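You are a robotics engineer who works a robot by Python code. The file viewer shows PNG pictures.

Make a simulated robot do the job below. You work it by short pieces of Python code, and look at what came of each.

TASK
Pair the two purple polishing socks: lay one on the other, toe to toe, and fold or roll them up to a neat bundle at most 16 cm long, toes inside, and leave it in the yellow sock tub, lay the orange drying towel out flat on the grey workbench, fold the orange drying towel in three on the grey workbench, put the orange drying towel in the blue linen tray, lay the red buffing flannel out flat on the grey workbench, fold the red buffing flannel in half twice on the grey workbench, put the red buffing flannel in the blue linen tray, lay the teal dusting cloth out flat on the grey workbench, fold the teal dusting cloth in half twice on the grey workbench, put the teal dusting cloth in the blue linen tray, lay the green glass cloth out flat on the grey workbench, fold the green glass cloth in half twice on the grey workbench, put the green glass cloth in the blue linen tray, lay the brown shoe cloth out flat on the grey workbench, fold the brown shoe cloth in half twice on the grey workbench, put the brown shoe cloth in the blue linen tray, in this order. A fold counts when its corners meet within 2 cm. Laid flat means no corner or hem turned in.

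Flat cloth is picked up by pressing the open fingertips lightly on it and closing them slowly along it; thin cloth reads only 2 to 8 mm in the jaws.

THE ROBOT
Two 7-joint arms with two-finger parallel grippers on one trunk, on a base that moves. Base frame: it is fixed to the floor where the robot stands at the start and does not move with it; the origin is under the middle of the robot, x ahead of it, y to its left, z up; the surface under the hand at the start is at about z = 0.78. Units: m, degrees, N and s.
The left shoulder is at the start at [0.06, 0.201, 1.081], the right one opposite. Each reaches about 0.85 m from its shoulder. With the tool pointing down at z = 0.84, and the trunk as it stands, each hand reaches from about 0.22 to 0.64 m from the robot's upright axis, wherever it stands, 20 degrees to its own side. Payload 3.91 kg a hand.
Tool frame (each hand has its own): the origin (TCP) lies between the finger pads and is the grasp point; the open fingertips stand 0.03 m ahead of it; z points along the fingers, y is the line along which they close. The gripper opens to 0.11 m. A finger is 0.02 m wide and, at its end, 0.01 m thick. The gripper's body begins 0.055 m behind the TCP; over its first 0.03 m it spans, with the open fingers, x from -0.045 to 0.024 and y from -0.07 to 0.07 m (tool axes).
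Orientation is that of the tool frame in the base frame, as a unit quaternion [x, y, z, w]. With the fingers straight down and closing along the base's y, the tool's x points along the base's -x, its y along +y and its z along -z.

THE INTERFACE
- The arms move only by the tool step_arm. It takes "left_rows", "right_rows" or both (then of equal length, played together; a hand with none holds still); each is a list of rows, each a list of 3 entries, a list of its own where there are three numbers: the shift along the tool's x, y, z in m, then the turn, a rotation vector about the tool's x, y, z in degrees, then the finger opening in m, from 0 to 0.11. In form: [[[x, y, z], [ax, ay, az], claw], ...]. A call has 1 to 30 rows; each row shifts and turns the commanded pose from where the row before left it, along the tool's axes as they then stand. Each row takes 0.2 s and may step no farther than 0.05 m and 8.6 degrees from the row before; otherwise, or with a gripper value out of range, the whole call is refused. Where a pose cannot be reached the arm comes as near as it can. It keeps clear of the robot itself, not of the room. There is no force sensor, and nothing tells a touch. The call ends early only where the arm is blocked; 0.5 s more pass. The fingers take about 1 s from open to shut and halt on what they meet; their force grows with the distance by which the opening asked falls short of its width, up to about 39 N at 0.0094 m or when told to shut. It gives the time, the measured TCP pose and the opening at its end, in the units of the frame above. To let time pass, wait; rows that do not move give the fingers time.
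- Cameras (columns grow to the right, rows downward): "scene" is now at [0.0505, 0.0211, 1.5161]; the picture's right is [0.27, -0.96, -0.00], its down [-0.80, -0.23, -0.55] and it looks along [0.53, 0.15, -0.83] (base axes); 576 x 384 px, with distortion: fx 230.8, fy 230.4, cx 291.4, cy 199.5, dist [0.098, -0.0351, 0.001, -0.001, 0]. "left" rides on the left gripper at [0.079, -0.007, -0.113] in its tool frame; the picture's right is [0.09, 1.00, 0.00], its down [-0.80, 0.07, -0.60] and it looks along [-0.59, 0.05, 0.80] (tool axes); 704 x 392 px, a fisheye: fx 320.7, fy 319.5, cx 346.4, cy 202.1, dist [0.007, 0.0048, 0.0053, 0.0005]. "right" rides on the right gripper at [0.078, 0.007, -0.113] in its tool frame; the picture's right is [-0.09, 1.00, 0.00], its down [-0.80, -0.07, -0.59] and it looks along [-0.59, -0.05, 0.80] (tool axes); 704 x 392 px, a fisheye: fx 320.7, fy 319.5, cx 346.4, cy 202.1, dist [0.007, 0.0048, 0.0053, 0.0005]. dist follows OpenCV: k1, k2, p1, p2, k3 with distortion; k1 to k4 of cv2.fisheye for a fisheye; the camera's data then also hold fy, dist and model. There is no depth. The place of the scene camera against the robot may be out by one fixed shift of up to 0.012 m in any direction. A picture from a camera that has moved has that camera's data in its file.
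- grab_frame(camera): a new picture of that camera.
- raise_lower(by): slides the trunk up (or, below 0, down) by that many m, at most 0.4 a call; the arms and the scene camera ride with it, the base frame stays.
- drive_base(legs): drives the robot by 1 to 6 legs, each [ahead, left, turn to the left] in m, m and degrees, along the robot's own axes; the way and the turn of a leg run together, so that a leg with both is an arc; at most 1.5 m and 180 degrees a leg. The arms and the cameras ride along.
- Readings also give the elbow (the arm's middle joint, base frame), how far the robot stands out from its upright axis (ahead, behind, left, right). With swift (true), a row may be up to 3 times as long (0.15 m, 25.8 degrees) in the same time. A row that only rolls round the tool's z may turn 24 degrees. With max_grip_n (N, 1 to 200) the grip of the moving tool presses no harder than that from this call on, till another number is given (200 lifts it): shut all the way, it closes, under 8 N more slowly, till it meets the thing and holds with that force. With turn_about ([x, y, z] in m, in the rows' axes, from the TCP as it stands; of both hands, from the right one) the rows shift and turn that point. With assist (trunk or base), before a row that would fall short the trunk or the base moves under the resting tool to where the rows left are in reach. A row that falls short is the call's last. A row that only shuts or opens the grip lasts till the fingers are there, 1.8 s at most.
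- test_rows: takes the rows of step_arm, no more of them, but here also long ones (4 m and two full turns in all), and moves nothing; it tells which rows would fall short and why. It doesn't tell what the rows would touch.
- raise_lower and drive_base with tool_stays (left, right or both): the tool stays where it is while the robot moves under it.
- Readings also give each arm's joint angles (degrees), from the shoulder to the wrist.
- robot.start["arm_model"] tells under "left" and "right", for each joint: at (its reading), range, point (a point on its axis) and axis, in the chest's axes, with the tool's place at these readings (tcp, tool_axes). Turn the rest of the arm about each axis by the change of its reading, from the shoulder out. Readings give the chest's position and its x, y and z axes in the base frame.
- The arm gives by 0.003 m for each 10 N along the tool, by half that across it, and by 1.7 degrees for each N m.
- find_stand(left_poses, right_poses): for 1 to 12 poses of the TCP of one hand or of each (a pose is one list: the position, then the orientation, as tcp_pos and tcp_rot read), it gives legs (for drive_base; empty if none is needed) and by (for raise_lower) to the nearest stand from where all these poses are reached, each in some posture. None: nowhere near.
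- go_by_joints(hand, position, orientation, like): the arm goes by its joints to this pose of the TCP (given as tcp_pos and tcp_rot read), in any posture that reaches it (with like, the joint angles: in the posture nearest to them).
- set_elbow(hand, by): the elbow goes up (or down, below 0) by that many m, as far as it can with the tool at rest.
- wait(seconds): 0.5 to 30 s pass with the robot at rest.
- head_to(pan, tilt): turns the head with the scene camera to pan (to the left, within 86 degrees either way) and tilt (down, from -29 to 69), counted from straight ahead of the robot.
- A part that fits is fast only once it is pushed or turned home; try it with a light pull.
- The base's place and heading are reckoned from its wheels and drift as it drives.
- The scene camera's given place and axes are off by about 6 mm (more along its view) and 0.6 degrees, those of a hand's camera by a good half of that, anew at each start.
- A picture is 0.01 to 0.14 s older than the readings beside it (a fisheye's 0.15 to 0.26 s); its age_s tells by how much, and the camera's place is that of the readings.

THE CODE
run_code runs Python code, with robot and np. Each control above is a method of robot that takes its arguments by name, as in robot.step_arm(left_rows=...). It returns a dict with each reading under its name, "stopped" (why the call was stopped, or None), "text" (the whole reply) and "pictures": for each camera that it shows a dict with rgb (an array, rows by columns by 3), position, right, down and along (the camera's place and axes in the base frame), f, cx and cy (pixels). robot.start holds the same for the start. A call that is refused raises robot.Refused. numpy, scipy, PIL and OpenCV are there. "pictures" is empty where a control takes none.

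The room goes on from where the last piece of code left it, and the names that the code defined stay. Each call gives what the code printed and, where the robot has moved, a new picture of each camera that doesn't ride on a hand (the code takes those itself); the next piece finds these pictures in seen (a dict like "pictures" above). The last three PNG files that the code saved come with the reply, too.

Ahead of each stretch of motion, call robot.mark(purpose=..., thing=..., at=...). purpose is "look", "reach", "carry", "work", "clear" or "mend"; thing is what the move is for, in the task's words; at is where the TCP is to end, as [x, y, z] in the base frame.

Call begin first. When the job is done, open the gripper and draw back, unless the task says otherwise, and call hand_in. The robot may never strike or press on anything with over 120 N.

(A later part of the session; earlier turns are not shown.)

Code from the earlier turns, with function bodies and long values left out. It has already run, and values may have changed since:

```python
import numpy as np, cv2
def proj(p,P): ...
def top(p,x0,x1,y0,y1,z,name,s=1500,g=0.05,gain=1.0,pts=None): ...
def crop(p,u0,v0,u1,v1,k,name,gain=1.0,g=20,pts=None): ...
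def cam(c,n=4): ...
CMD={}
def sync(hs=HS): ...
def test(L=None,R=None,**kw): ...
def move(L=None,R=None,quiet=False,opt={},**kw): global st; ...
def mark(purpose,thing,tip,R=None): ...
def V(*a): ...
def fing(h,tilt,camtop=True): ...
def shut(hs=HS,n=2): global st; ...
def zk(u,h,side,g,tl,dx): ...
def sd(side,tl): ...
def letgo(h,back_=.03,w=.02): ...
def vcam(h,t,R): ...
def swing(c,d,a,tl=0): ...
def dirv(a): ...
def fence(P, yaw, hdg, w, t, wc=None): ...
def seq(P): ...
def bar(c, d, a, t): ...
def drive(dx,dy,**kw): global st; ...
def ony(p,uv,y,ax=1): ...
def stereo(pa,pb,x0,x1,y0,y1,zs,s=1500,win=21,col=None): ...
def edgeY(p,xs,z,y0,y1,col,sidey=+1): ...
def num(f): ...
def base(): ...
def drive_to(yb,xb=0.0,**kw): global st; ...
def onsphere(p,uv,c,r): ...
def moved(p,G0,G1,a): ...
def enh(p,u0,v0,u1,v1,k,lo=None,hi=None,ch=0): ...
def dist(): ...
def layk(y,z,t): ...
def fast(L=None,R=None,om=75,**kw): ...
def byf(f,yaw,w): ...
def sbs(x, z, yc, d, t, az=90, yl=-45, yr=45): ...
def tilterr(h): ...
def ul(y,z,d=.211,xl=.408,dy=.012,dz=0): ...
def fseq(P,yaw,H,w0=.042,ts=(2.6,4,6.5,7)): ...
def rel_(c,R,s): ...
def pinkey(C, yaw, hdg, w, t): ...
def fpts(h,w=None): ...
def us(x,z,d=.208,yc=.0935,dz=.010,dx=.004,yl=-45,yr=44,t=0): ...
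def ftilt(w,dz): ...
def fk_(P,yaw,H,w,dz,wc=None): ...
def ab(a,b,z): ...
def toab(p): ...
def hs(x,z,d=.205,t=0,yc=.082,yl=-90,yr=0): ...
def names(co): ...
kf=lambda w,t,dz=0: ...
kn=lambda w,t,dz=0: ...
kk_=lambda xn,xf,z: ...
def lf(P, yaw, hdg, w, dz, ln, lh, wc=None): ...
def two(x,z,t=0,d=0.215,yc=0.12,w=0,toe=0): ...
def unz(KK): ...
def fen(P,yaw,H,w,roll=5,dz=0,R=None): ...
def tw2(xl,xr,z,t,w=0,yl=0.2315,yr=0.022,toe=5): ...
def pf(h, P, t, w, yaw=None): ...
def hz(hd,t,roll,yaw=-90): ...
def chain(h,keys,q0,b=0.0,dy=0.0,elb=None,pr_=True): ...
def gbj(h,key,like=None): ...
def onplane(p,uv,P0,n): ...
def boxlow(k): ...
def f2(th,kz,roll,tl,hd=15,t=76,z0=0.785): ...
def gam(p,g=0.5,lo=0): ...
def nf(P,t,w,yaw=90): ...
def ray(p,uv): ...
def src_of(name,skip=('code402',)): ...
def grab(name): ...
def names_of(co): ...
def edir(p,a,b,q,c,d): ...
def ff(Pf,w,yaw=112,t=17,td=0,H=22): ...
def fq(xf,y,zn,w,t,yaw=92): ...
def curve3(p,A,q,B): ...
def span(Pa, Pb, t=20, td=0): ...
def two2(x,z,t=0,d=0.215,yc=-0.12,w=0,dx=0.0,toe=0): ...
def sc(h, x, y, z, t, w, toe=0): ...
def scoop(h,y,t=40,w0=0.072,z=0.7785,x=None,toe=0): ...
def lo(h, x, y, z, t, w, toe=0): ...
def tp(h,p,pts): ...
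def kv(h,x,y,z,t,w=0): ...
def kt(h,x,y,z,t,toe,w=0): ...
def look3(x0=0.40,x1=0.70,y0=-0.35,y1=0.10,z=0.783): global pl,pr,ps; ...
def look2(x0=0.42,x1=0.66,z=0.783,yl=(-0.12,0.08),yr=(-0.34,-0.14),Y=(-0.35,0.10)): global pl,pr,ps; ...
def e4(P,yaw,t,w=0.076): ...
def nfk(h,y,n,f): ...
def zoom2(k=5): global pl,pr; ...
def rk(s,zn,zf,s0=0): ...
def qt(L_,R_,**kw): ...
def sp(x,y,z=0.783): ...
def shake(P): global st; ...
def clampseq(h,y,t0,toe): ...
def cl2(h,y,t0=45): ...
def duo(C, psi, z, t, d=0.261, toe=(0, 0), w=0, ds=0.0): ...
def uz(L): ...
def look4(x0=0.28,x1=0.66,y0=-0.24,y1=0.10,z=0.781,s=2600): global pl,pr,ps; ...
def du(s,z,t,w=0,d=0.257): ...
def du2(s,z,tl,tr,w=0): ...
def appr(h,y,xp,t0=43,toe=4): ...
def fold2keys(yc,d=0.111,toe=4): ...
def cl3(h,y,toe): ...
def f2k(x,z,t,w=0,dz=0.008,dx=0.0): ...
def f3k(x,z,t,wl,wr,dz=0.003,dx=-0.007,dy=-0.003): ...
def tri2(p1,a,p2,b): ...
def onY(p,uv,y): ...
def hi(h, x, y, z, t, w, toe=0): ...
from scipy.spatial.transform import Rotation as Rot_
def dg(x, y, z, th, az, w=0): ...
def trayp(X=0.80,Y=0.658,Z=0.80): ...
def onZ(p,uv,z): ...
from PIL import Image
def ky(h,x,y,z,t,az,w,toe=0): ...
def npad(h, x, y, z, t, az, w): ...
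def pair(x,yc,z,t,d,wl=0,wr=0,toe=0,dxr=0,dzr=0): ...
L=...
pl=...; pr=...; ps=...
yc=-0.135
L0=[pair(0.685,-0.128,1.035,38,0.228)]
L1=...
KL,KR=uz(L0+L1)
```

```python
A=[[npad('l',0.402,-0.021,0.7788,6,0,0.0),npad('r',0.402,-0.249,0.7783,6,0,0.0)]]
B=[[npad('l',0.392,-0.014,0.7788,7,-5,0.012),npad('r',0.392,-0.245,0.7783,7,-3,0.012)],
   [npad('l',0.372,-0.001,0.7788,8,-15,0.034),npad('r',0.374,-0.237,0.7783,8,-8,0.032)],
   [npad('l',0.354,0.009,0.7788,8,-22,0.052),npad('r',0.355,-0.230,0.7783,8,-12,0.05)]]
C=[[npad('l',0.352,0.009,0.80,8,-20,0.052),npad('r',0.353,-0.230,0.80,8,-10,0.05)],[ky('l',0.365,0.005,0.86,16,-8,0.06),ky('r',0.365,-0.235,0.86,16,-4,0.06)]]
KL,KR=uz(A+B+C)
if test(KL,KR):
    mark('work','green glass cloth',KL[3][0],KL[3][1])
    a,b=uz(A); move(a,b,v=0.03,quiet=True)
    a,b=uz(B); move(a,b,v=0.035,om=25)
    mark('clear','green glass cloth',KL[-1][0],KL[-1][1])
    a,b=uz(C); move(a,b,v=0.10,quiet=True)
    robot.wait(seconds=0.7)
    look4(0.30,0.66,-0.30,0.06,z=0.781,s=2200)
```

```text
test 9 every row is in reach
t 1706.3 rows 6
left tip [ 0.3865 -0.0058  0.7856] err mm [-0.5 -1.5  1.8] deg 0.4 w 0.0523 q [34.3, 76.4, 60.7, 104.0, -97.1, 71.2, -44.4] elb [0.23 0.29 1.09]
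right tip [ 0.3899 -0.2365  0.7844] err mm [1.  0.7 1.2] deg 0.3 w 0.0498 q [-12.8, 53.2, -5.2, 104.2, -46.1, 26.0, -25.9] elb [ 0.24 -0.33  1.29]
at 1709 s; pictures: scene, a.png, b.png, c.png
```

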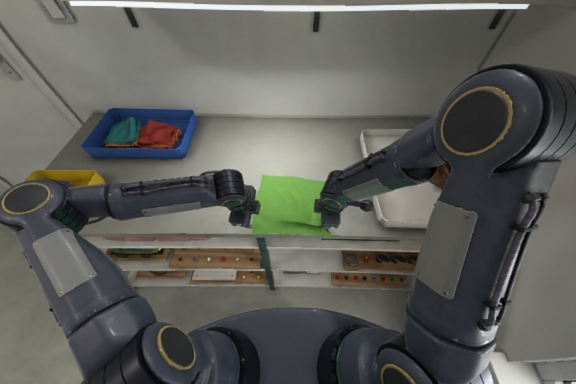

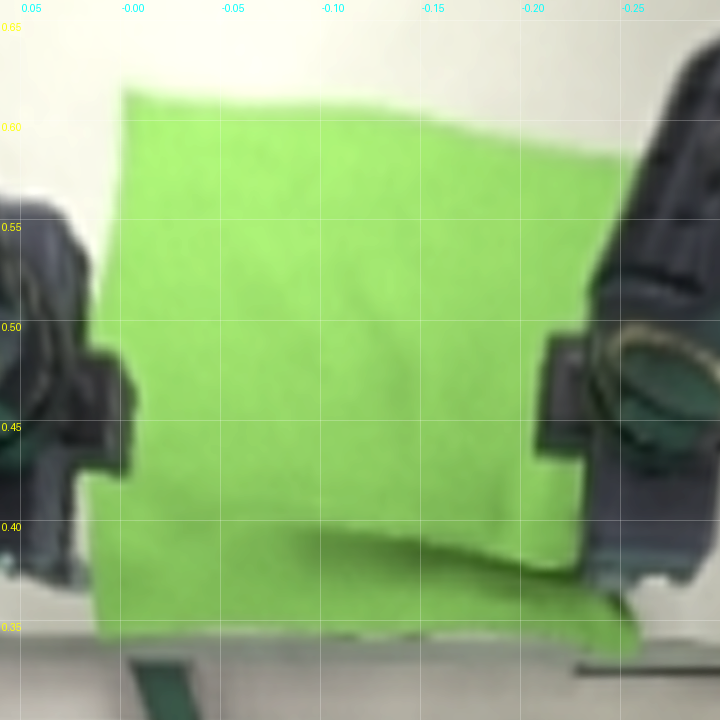

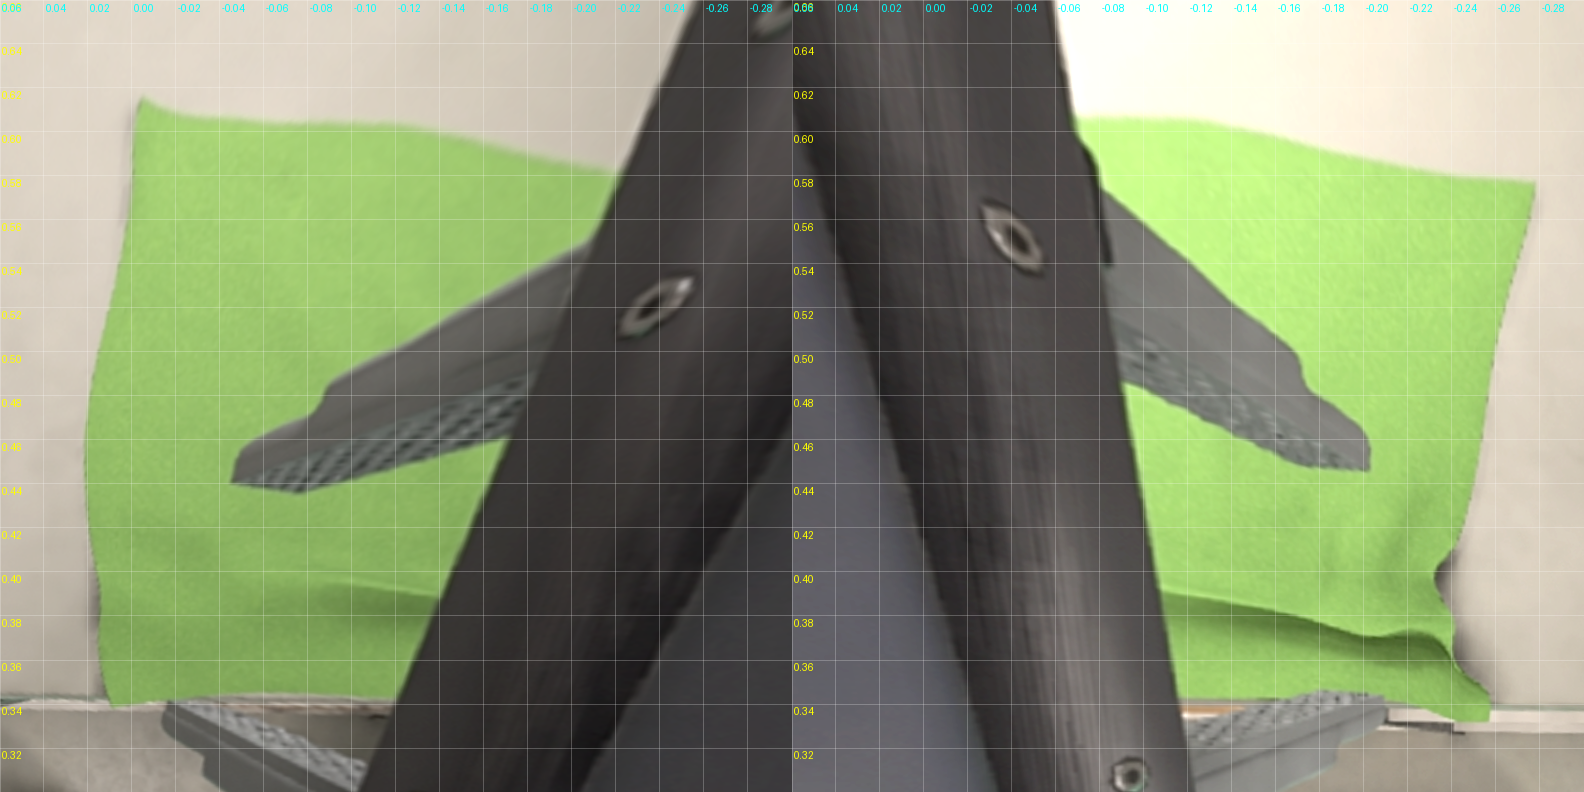

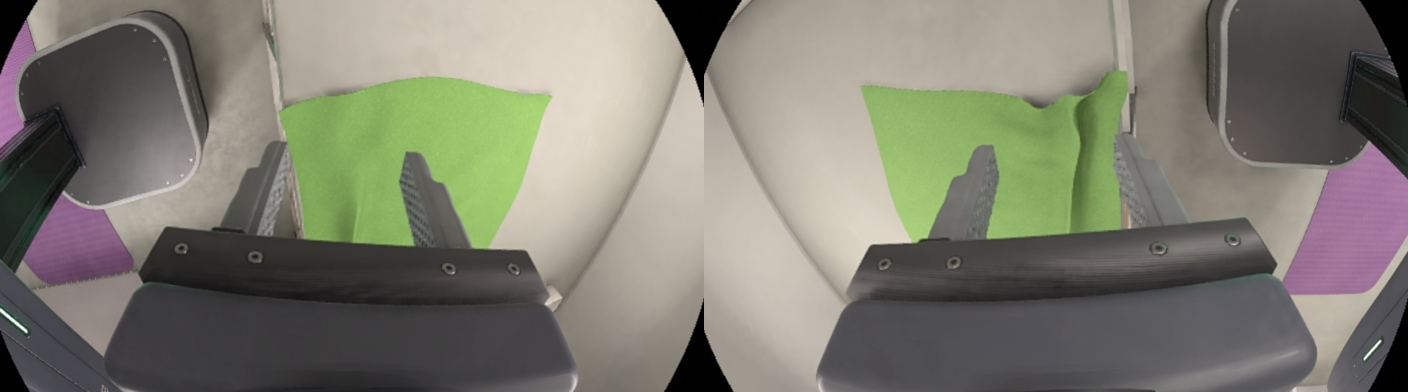

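```python
A=[npad('r',0.343,-0.221,0.81,4,-3,0.072),npad('r',0.343,-0.221,0.795,0,-3,0.072)]
B=[npad('r',0.343,-0.221,0.7778,0,-3,0.072)]
C=[npad('r',0.343,-0.221,0.7778,0,-2,0.087),npad('r',0.343,-0.221,0.7778,0,0,0.103)]
D=[npad('r',0.340,-0.222,0.80,2,0,0.103),ky('r',0.372,-0.235,0.86,16,-2,0.08)]
if test(None,A+B+C+D):
    mark('work','green glass cloth',C[-1][0],C[-1][1])
    move(None,A,v=0.10,quiet=True); move(None,B,v=0.03); move(None,C,v=0.012)
    move(None,D,v=0.10,quiet=True)
    robot.wait(seconds=0.7)
    look4(0.30,0.66,-0.30,0.06,z=0.781,s=2200)
```

```text
test 10 every row is in reach
t 1712.2 rows 5
right tip [ 0.3904 -0.2225  0.7799] err mm [1.5 0.9 2.1] deg 0.2 w 0.0718 q [-5.5, 56.1, 4.5, 97.1, -41.2, 37.1, -42.5] elb [ 0.25 -0.36  1.27]
t 1714.2 rows 8
right tip [ 0.4046 -0.2215  0.7805] err mm [ 0.1 -0.5  2.7] deg 0.4 w 0.1031 q [-4.7, 57.6, 5.8, 93.4, -41.2, 39.8, -46.4] elb [ 0.26 -0.36  1.26]
at 1717 s; pictures: scene, a.png, b.png, c.png
```

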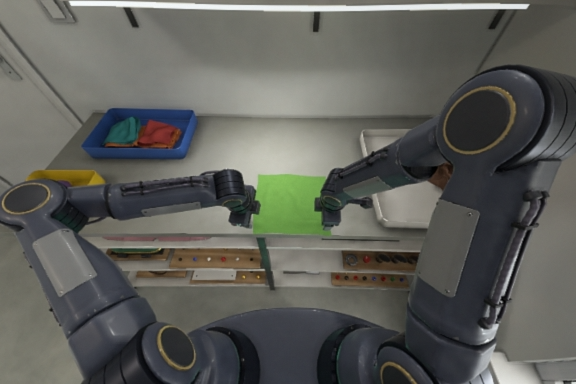

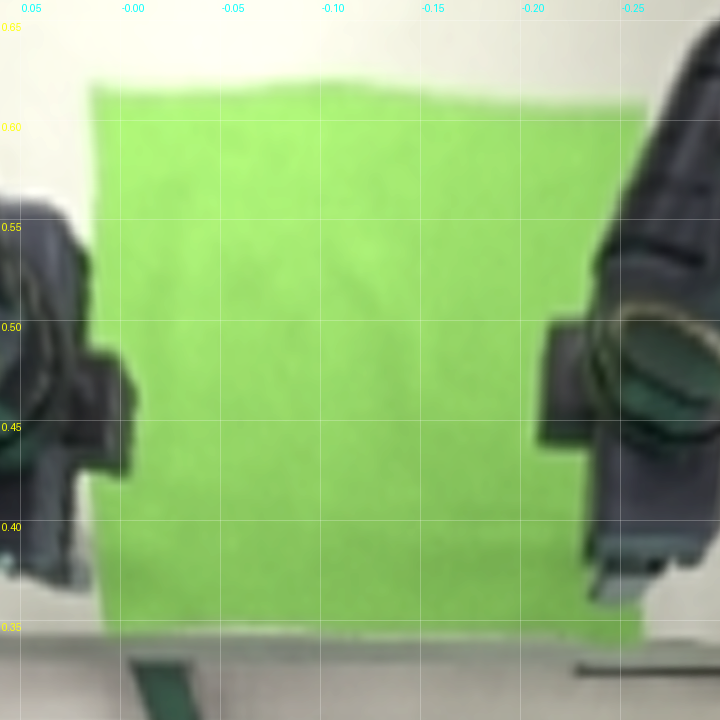

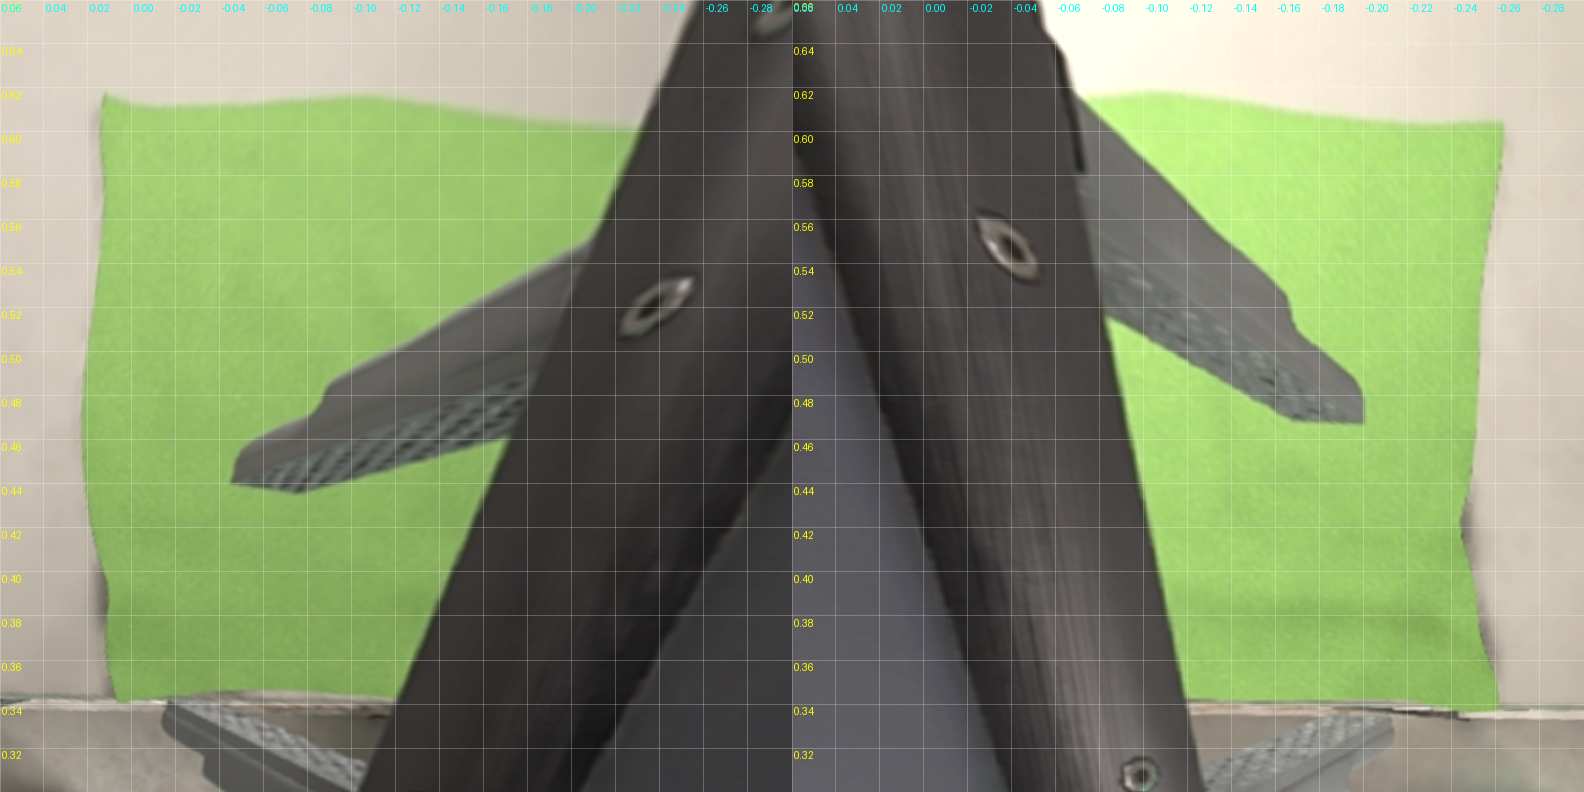

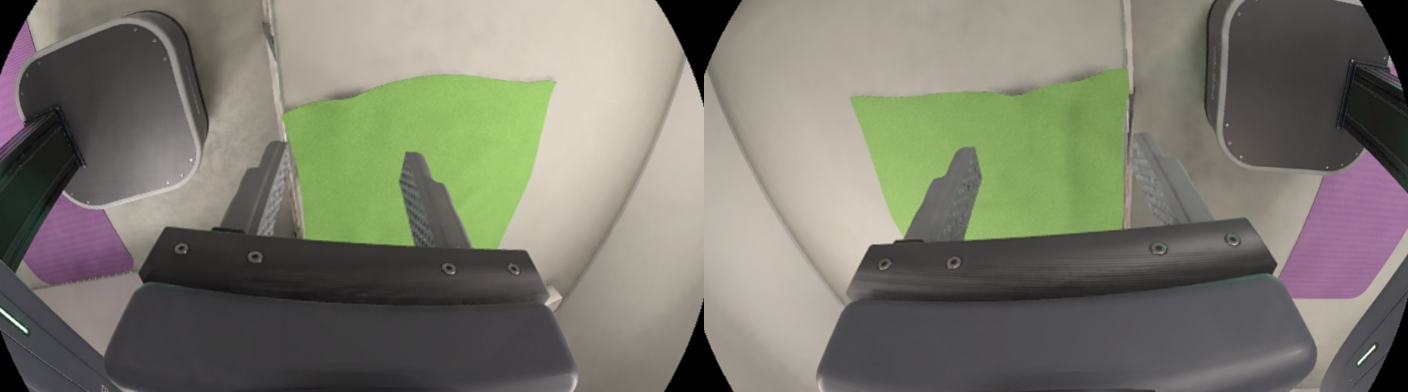

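```python
t=41
yl,yr=-0.008,-0.247
def both(f,x,z,t,w,dzr=0,toe=0): return [f('l',x,yl,z,t,w,toe),f('r',x,yr,z+dzr,t,w,toe)]
A=[both(hi,0.365,0.83,32,0.08),both(hi,0.376,0.793,t,0.08)]
B=[both(hi,0.376,0.7795,t,0.08,-0.0015)]
C=[both(hi,0.347,0.7795,t,0.08,-0.0015)]
D=[both(lo,0.290,0.733,t,0.088),both(lo,0.315,0.735,t,0.088)]
E=[both(lo,0.331,0.741,t,0.08),both(lo,0.326,0.755,t,0.065),both(lo,0.324,0.766,t,0.05),both(lo,0.326,0.777,t,0.036),both(lo,0.331,0.787,t,0.022)]
KL,KR=uz(A+B+C+D+E)
if test(KL,KR):
    mark('reach','green glass cloth',KL[2][0],KL[2][1])
    a,b=uz(A); move(a,b,v=0.12,quiet=True)
    a,b=uz(B); move(a,b,v=0.03)
    mark('work','green glass cloth',KL[3][0],KL[3][1])
    a,b=uz(C); move(a,b,v=0.04,quiet=True)
    a,b=uz(D); move(a,b,v=0.06)
    pl=cam('left',6); pr=cam('right',6)
    crop(pl,200,40,540,240,3,'a.png',gain=1.1); crop(pr,170,40,510,240,3,'b.png',gain=1.1)
    ps=cam('scene',6); top(ps,0.28,0.64,-0.30,0.06,0.781,'c.png',s=2000,g=0.05)
```

```text
test 15 every row is in reach
t 1719.6 rows 4
left tip [ 0.346  -0.0094  0.755 ] err mm [ 0.2 -1.4  1.7] deg 0.1 w 0.0801 q [36.9, 85.5, 42.2, 128.7, -158.3, 80.7, 18.3] elb [0.23 0.28 1.03]
right tip [ 0.3463 -0.2471  0.7542] err mm [ 0.5 -0.1  2.5] deg 0.8 w 0.0804 q [-65.8, 102.0, -54.2, 130.6, -9.4, -51.1, -14.2] elb [ 0.1  -0.01  1.12]
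t 1722.5 rows 5
left tip [ 0.3477 -0.0069  0.7648] err mm [-0.5  1.1  0.9] deg 0.3 w 0.0885 q [37.1, 84.2, 44.3, 129.5, -155.9, 80.8, 17.2] elb [0.23 0.29 1.04]
right tip [ 0.3474 -0.2475  0.7627] err mm [-0.8 -0.5 -1.2] deg 0.3 w 0.0884 q [-66.0, 99.4, -55.5, 131.5, -12.5, -50.0, -14.0] elb [ 0.1  -0.01  1.13]
at 1722 s; pictures: scene, a.png, b.png, c.png
```

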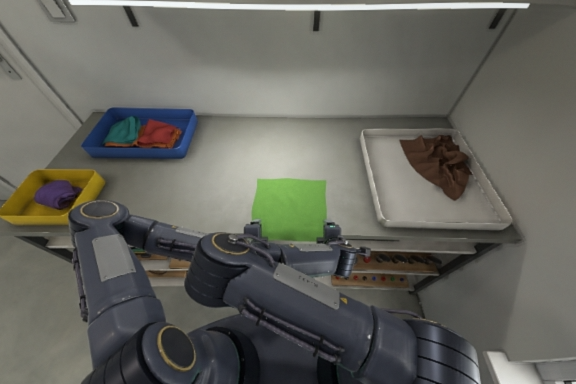

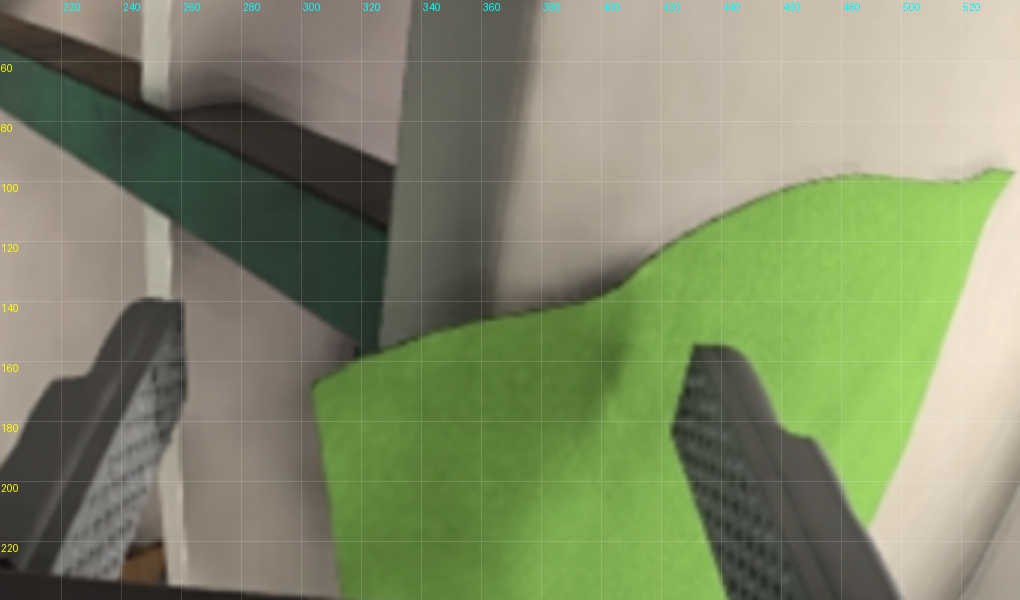

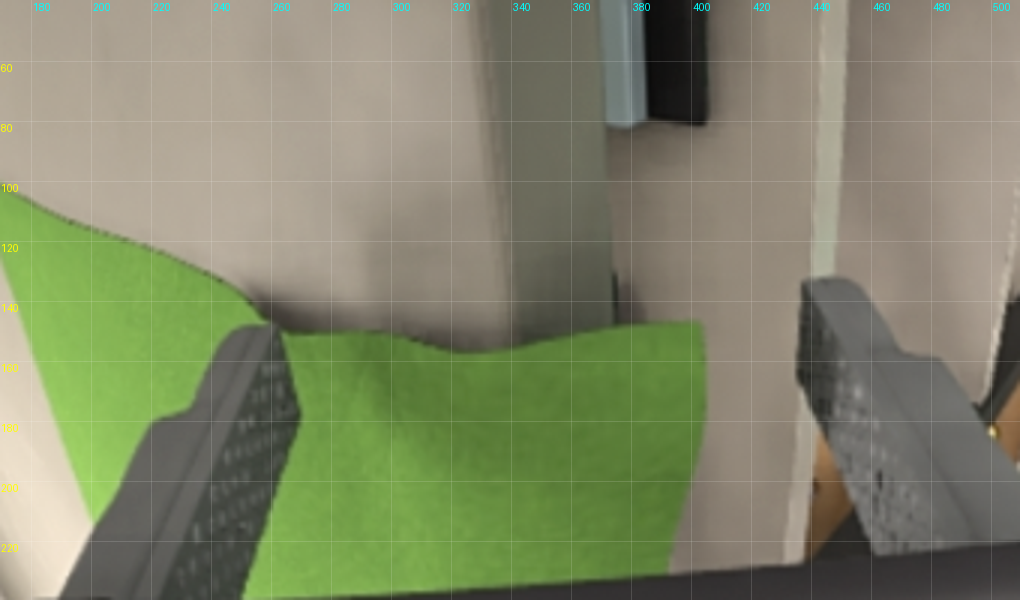

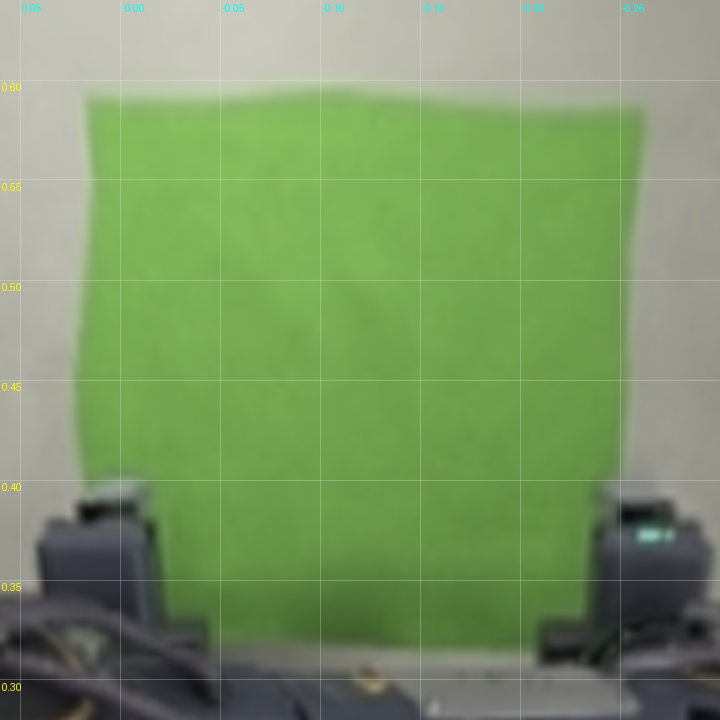

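```python
print(duo((0.46,-0.07),-28,1.075,22))
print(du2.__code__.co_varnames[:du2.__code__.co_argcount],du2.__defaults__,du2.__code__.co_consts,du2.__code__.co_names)
dG=yl-yr
def dq(x,y,psi,z,t,w=0): return duo((x,y),psi,z,t,dG,(0,0),w)
F=[both(lo,0.333,0.789,t,0.0)]
UP=[dq(0.36,-0.127,0,0.86,36),dq(0.41,-0.125,0,0.96,30),dq(0.45,-0.11,-8,1.045,26)]
TU=[dq(0.455,-0.07,-28,1.06,22),dq(0.458,0.07,-68,1.05,16)]
LA=[dq(0.464,0.055,-68,1.034,16),dq(0.477,0.01,-69,1.016,16),dq(0.476,-0.035,-74,0.986,16),dq(0.466,-0.09,-84,0.945,16),dq(0.455,-0.15,-90,0.897,16)]
BK=[dq(0.455,-0.108,-90,0.893,17),dq(0.455,-0.02,-90,0.815,22),dq(0.455,0.0,-90,0.793,22),dq(0.455,0.04,-90,0.793,22)]
for n,L in (('up',F+UP),('turn',F+UP+TU),('lay',F+UP[1:]+TU+LA[1:]),('back',F+UP[1:]+TU+LA[2::2]+BK[1:])):
    try: print(n,qt(*uz(L)))
    except Exception as e: print(n,e)
for h in ('left','right'): print(h,[j['range'] for j in robot.start['arm_model'][h]['joints']] if 'joints' in robot.start['arm_model'][h] else robot.start['arm_model'][h].keys())
```

```text
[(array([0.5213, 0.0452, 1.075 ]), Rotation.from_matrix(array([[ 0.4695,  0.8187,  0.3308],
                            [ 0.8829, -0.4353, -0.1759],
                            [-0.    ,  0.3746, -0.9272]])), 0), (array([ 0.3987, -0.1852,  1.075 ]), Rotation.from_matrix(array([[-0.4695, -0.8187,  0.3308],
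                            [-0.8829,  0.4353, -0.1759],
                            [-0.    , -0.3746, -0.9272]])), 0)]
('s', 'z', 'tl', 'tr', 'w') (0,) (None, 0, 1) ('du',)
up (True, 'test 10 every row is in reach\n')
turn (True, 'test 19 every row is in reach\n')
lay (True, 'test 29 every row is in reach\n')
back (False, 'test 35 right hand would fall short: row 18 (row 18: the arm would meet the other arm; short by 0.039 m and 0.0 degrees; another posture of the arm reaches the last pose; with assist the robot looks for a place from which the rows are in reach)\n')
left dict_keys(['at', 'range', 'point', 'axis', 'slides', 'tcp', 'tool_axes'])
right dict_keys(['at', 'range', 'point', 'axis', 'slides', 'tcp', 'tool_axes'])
at 1722 s; pictures: scene
```

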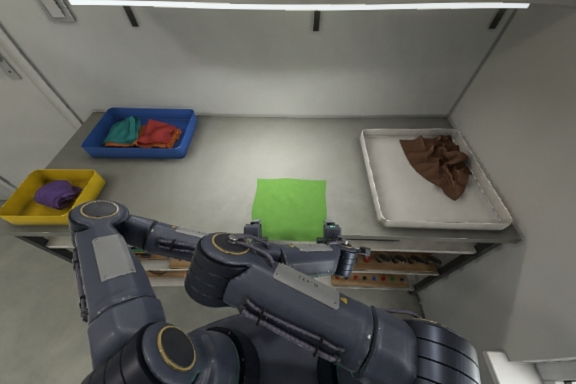

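```python
am=robot.start['arm_model']['right']
print({k:np.round(am[k],3).tolist() if k!='slides' else am[k] for k in am})
rr=robot.wait(seconds=0.5)
print([k for k in rr.keys()])
print({k:rr[k] for k in rr if 'chest' in k or 'joint' in k or 'tcp' in k})
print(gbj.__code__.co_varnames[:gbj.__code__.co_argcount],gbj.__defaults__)
```

```text
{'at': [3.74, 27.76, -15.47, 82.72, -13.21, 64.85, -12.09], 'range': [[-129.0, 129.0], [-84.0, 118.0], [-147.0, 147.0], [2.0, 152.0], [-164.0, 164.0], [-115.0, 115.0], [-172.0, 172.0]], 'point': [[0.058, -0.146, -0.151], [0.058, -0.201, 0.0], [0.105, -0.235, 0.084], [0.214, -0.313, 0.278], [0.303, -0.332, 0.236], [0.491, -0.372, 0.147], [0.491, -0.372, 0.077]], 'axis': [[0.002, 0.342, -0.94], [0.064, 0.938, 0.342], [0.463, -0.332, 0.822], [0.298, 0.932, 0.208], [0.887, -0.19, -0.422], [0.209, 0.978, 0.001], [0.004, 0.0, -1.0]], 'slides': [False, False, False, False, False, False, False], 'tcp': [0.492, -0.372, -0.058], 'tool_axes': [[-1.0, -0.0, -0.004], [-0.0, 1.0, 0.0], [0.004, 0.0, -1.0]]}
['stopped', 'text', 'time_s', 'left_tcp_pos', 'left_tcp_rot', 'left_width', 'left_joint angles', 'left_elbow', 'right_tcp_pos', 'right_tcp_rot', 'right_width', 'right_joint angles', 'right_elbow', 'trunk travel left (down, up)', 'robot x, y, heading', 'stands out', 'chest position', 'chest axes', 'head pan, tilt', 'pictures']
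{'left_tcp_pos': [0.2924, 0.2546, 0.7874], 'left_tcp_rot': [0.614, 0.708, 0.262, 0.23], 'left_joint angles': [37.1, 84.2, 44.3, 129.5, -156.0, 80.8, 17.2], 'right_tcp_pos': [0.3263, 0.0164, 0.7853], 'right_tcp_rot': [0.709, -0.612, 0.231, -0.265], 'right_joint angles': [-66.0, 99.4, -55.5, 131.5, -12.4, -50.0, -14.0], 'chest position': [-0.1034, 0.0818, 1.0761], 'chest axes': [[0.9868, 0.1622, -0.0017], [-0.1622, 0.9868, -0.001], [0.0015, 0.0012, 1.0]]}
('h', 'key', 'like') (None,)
at 1723 s; pictures: scene
```

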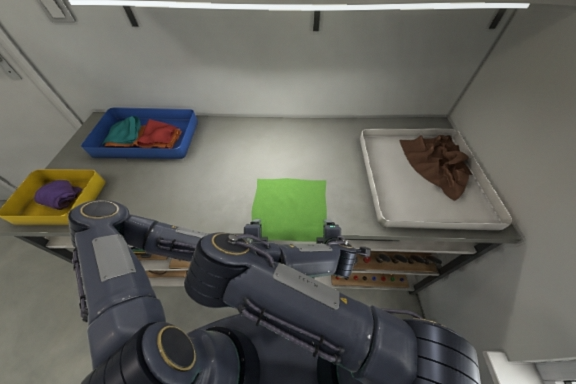

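```python
from scipy.optimize import least_squares
def fkq(h,q):
    a=robot.start['arm_model'][h]; R=np.eye(3); p=np.zeros(3); el=None
    for i in range(7):
        ax=np.array(a['axis'][i]); ax=ax/np.linalg.norm(ax); pt=np.array(a['point'][i])
        if i==3: el=R@pt+p
        Ri=Rot_.from_rotvec(ax*np.radians(q[i]-a['at'][i])).as_matrix()
        p=R@(pt-Ri@pt)+p; R=R@Ri
    return R@np.array(a['tcp'])+p,R@np.array(a['tool_axes']).T,el
def ikq(h,P,Rm,q0,fix=None):
    def f(q):
        p,R,_=fkq(h,q); e=list((p-P)*100)+list(Rot_.from_matrix(R@Rm.T).as_rotvec()*20)+list((q-q0)*1e-4)
        if fix: e.append((q[fix[0]]-fix[1])*0.2)
        return e
    s=least_squares(f,q0); return s.x,s.cost
q=np.array(rr['right_joint angles']); P,Rm,el=fkq('right',q); print(P,el)
q0=np.array([-66,99.4,-55.5,131.5,167.6-360,50,166.0])
for q1 in range(-66,70,12):
    q0,c=ikq('right',P,Rm,q0,(0,q1)); print(np.round(q0),round(c,4),np.round(fkq('right',q0)[2],2))
```

```text
[ 0.4132 -0.1328 -0.2889] [0.1933 0.1043 0.0532]
[ -66.   99.  -55.  132. -192.   50.  166.] 0.0 [0.19 0.1  0.05]
[ -54.   85.  -45.  131. -182.   47.  139.] 0.0 [0.26 0.04 0.12]
[ -42.   75.  -34.  131. -172.   48.  116.] 0.0 [ 0.3  -0.03  0.16]
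[ -30.   69.  -23.  131. -165.   51.   98.] 0.0 [ 0.33 -0.1   0.17]
[ -18.   65.  -12.  131. -161.   55.   83.] 0.0 [ 0.35 -0.16  0.17]
[  -6.   64.   -1.  131. -158.   59.   70.] 0.0 [ 0.36 -0.22  0.15]
[   6.   65.   11.  131. -156.   64.   58.] 0.0 [ 0.36 -0.28  0.13]
[  18.   68.   22.  131. -155.   69.   45.] 0.0 [ 0.36 -0.34  0.09]
[  30.   74.   33.  131. -156.   75.   32.] 0.0 [ 0.34 -0.39  0.03]
[  42.   83.   44.  131. -158.   81.   17.] 0.0 [ 0.31 -0.43 -0.04]
[  54.   97.   54.  131. -163.   88.   -2.] 0.0 [ 0.26 -0.44 -0.13]
[  66.  117.   63.  131. -172.   93.  -26.] 0.0 [ 0.18 -0.41 -0.24]
at 1723 s; pictures: none, as the robot has not moved
```

```python
K1=[lo('r',0.282,yr,0.745,t,0.08),lo('r',0.275,yr-0.005,0.81,38,0.07),ky('r',0.31,yr-0.01,0.885,32,0,0.07)]
if test(None,K1):
    mark('mend','green glass cloth',K1[-1][0],K1[-1][1])
    move(None,K1,v=0.13)
    rr=robot.wait(seconds=0.5)
    q=np.array(rr['right_joint angles']); P,Rm,el=fkq('right',q)
    qn,c=ikq('right',P,Rm,np.array([25,55,30,131,-130,65,20.]),(0,25)); print(q,np.round(qn),c)
    print([np.round(fkq('right',q+(qn-q)*s)[0]-P,3).tolist() for s in np.linspace(0,1,9)])
```

```text
test 6 every row is in reach
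t 1724.9 rows 8
right tip [ 0.3091 -0.2593  0.8848] err mm [-0.9 -2.3 -0.2] deg 0.5 w 0.0696 q [-72.8, 60.7, -69.5, 140.4, -53.9, -28.2, -7.9] elb [ 0.06 -0.11  1.33]
[-72.9  60.9 -69.4 140.4 -53.7 -28.3  -7.9] [  25.   40.   46.  140. -116.   55.   22.] 4.46471904386122e-06
[[0.0, 0.0, 0.0], [-0.053, -0.016, -0.058], [-0.1, -0.019, -0.09], [-0.13, -0.013, -0.103], [-0.139, -0.003, -0.105], [-0.127, 0.009, -0.098], [-0.095, 0.017, -0.08], [-0.05, 0.015, -0.048], [0.0, 0.0, -0.0]]
at 1725 s; pictures: scene
```

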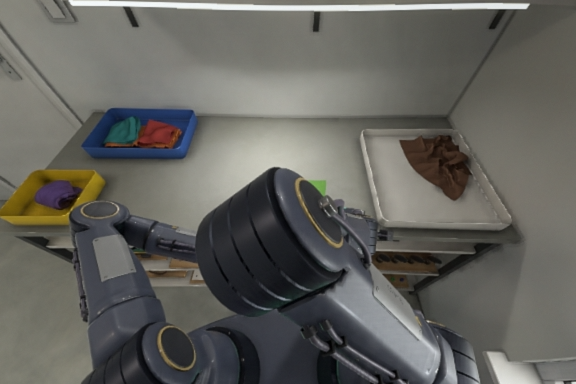

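```python
try:
    r=gbj('right',ky('r',0.31,yr-0.01,0.885,32,0,0.07),like=[25,40,46,140,-116,55,22])
except Exception as e: print('ERR',e)
print(CMD['right'])
```

```text
stopped None t 1729.6
left tip [ 0.3474 -0.0077  0.7636] err mm [-0.8  0.3 -0.3] deg 0.3 w 0.0885 q [37.1, 84.5, 44.0, 129.3, -156.4, 80.7, 17.3] elb [0.23 0.29 1.04]
right tip [ 0.311  -0.2577  0.8846] err mm [ 1.  -0.7 -0.4] deg 0.3 w 0.0696 q [24.7, 40.5, 46.1, 140.5, -116.0, 55.3, 23.1] elb [ 0.18 -0.49  1.29]
(array([ 0.31 , -0.257,  0.885]), Rotation.from_matrix(array([[-0.    , -0.848 ,  0.5299],
                            [-1.    ,  0.    ,  0.    ],
                            [-0.    , -0.5299, -0.848 ]])), 0.07)
at 1730 s; pictures: scene
```

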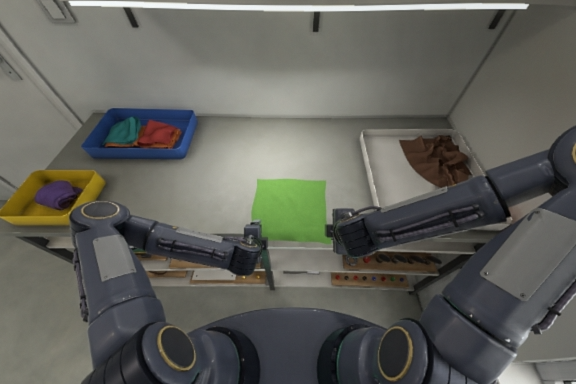

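```python
pl2=cam('left',6); pr2=cam('right',6); ps=cam('scene',8)
top(pr2,0.28,0.44,-0.30,-0.14,0.775,'a.png',s=5000,g=0.01)
crop(ps,240,205,345,255,10,'b.png')
crop(pl2,270,110,400,220,7,'c.png')
for z in (0.76,0.765,0.77,0.775,0.78): print(z,onZ(pl2,(304,168),z),onZ(pr,(403,147),z))
```

```text
0.76 [ 0.324 -0.004  0.76 ] [ 0.317 -0.256  0.76 ]
0.765 [ 0.32  -0.001  0.765] [ 0.314 -0.259  0.765]
0.77 [0.317 0.003 0.77 ] [ 0.311 -0.262  0.77 ]
0.775 [0.313 0.007 0.775] [ 0.308 -0.265  0.775]
0.78 [0.31 0.01 0.78] [ 0.305 -0.268  0.78 ]
at 1730 s; pictures: a.png, b.png, c.png
```

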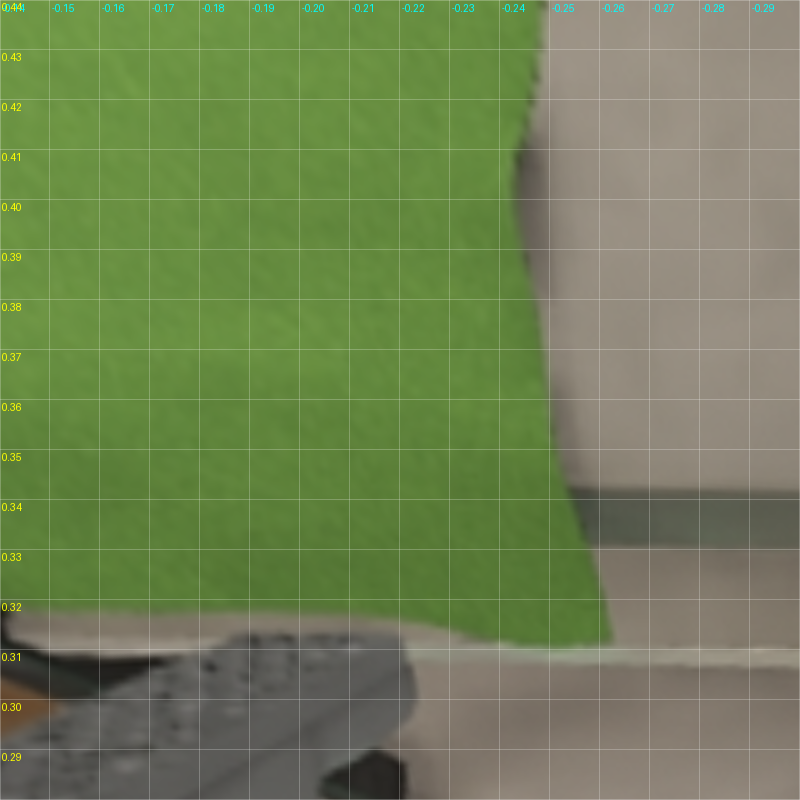

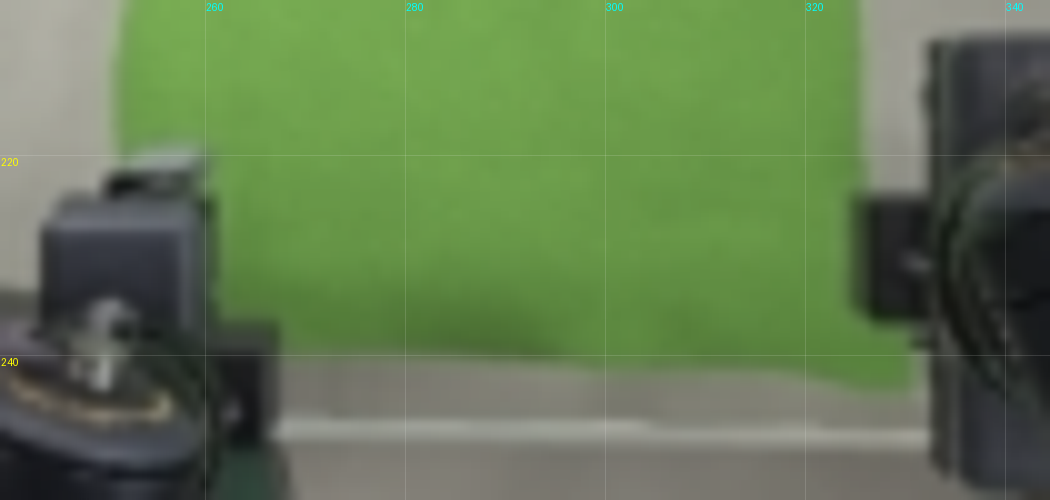

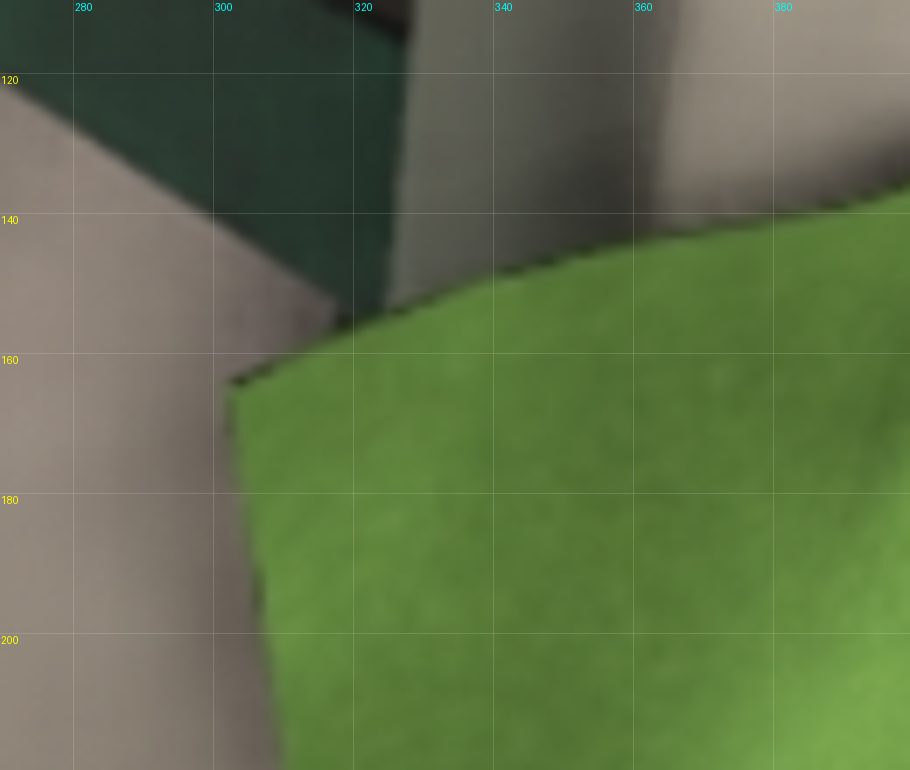

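```python
yl,yr=-0.006,-0.245; dG=yl-yr
def both(f,x,z,t,w,dzr=0,toe=0,dxr=0): return [f('l',x,yl,z,t,w,toe),f('r',x+dxr,yr,z+dzr,t,w,toe)]
K1=[lo('r',0.277,yr,0.80,38,0.075),lo('r',0.288,yr,0.752,t,0.08),lo('r',0.312,yr,0.74,t,0.085)]
E=[both(lo,0.331,0.746,t,0.078,dxr=-0.001),both(lo,0.330,0.757,t,0.064,dxr=-0.001),both(lo,0.3285,0.766,t,0.05,dxr=-0.001),both(lo,0.330,0.777,t,0.036,dxr=-0.001),both(lo,0.333,0.787,t,0.02,dxr=-0.001)]
a,b=uz(E)
if test([CMD['left']]*3+a,K1+b):
    mark('reach','green glass cloth',b[-1][0],b[-1][1])
    move(None,K1,v=0.12,quiet=True)
    move(a,b,v=0.04)
    pl=cam('left',6); pr=cam('right',6)
    crop(pl,240,70,480,240,4,'a.png',gain=1.1); crop(pr,220,70,460,240,4,'b.png',gain=1.1)
```

```text
test 10 every row is in reach
t 1733.3 rows 8
left tip [ 0.3403 -0.005   0.7938] err mm [-0.2  1.   0.2] deg 0.1 w 0.0201 q [36.5, 80.7, 47.5, 133.4, -151.8, 82.8, 17.6] elb [0.23 0.29 1.06]
right tip [ 0.3384 -0.2462  0.7943] err mm [-1.2 -1.2  0.7] deg 0.3 w 0.0196 q [22.6, 65.8, 30.5, 135.4, -150.4, 71.9, 39.0] elb [ 0.26 -0.48  1.17]
at 1733 s; pictures: scene, a.png, b.png
```

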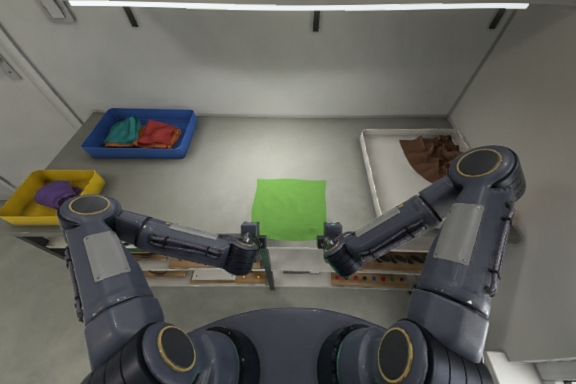

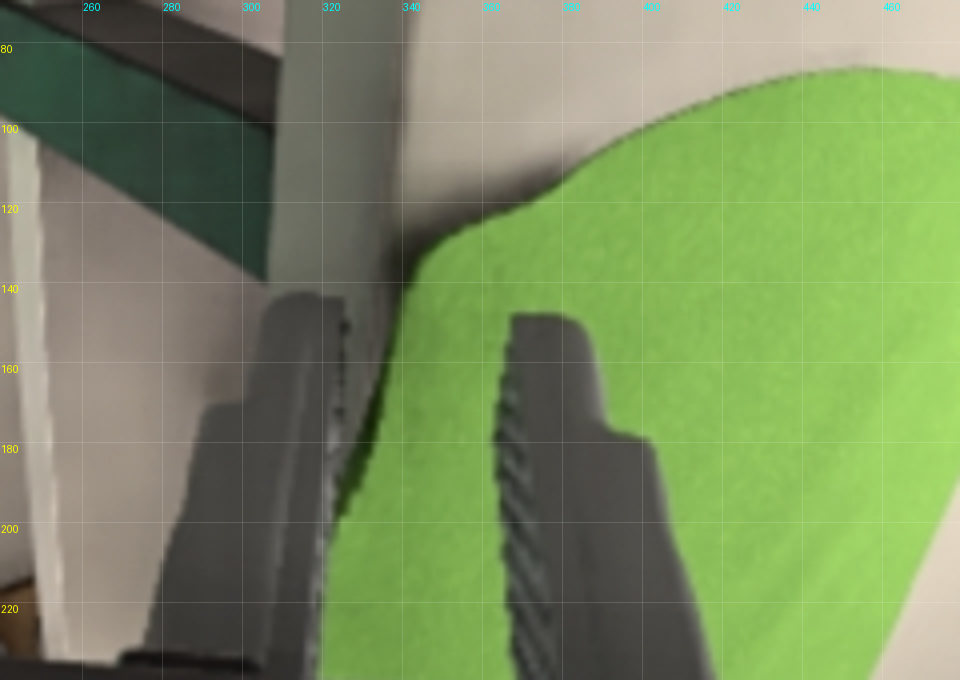

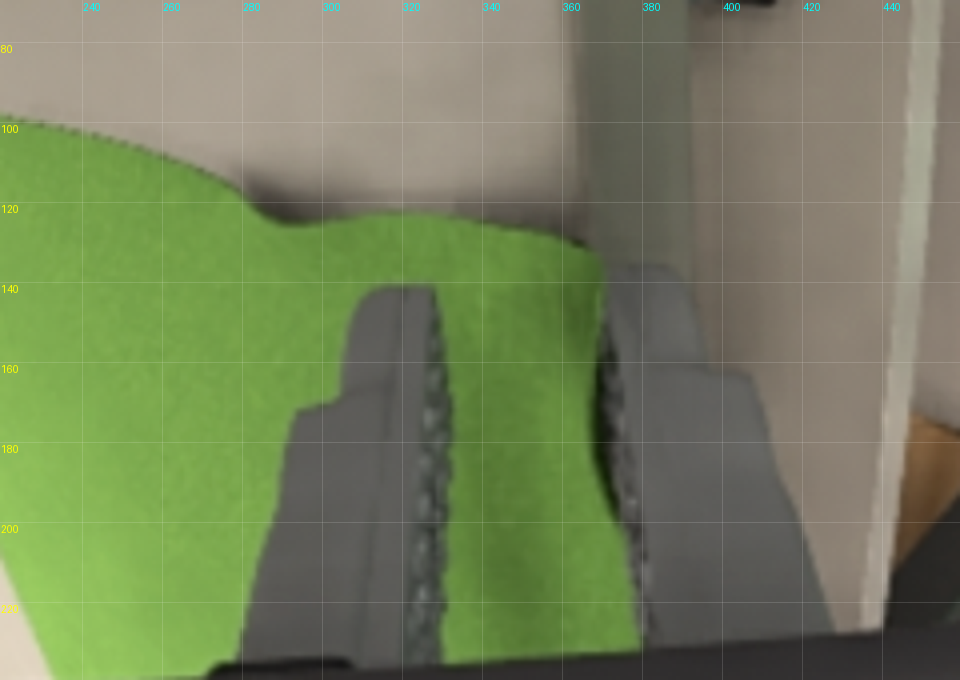

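```python
F=[both(lo,0.3335,0.790,t,0.008,dxr=-0.001),both(lo,0.334,0.792,t,0.0,dxr=-0.001)]
ycG=(yl+yr)/2
dG=0.237
UP=[dq(0.352,ycG,0,0.85,37),dq(0.39,ycG,0,0.94,31),dq(0.44,ycG+0.01,-6,1.03,26)]
TU=[dq(0.455,-0.07,-28,1.058,22),dq(0.458,0.07,-68,1.048,16)]
LA=[dq(0.464,0.055,-68,1.030,16),dq(0.477,0.01,-69,1.012,16),dq(0.476,-0.035,-74,0.982,16),dq(0.466,-0.09,-84,0.94,16),dq(0.455,-0.145,-90,0.895,16)]
print(qt(*uz(F+UP+TU))); print(qt(*uz(F[1:]+UP[1:]+TU+LA[1:])))
a,b=uz(F); move(a,b,v=0.02)
```

```text
(True, 'test 19 every row is in reach\n')
(True, 'test 28 every row is in reach\n')
t 1734.4 rows 4
left tip [ 0.334  -0.0063  0.7915] err mm [-0.  -0.3 -0.5] deg 0.2 w 0.0018 q [36.3, 81.1, 47.1, 134.4, -152.1, 83.9, 18.4] elb [0.23 0.29 1.06]
right tip [ 0.3326 -0.245   0.7929] err mm [-0.4 -0.   0.9] deg 0.3 w 0.0018 q [22.6, 66.5, 30.2, 136.2, -151.0, 73.0, 39.8] elb [ 0.26 -0.48  1.17]
at 1734 s; pictures: scene
```

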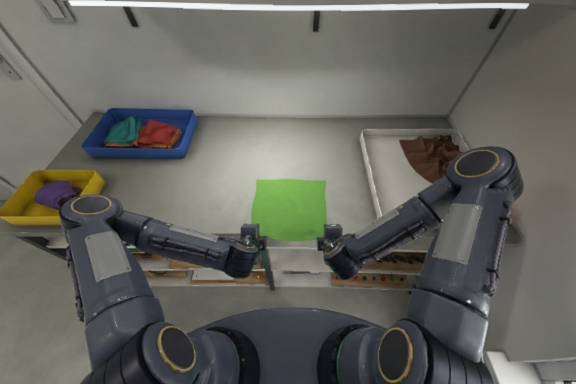

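```python
a,b=uz(UP+TU)
mark('work','green glass cloth',a[-1][0],a[-1][1])
move(a,b,v=0.13,om=30)
robot.wait(seconds=1.5)
ps=cam('scene',8); pl=cam('left',6); pr=cam('right',6)
u,v=np.ravel(proj(ps,V(0.458,0.07,0.92))); crop(ps,int(u)-70,int(v)-65,int(u)+70,int(v)+65,7,'a.png',gain=1.2)
Image.fromarray(np.hstack([pl['rgb'],pr['rgb']]).astype(np.uint8)).save('c.png')
```

```text
t 1740.4 rows 24
left tip [0.569  0.1127 1.0481] err mm [ 1.1 -1.7  0.1] deg 0.1 w 0.0018 q [19.8, 66.5, 83.6, 37.5, -77.3, 100.7, -142.8] elb [0.25 0.23 1.17]
right tip [0.347  0.0269 1.0472] err mm [-1.1  1.3 -0.8] deg 0.3 w 0.0018 q [-34.7, 62.9, 38.4, 57.3, -54.1, 100.8, 47.9] elb [ 0.22 -0.21  1.28]
at 1742 s; pictures: scene, a.png, c.png
```

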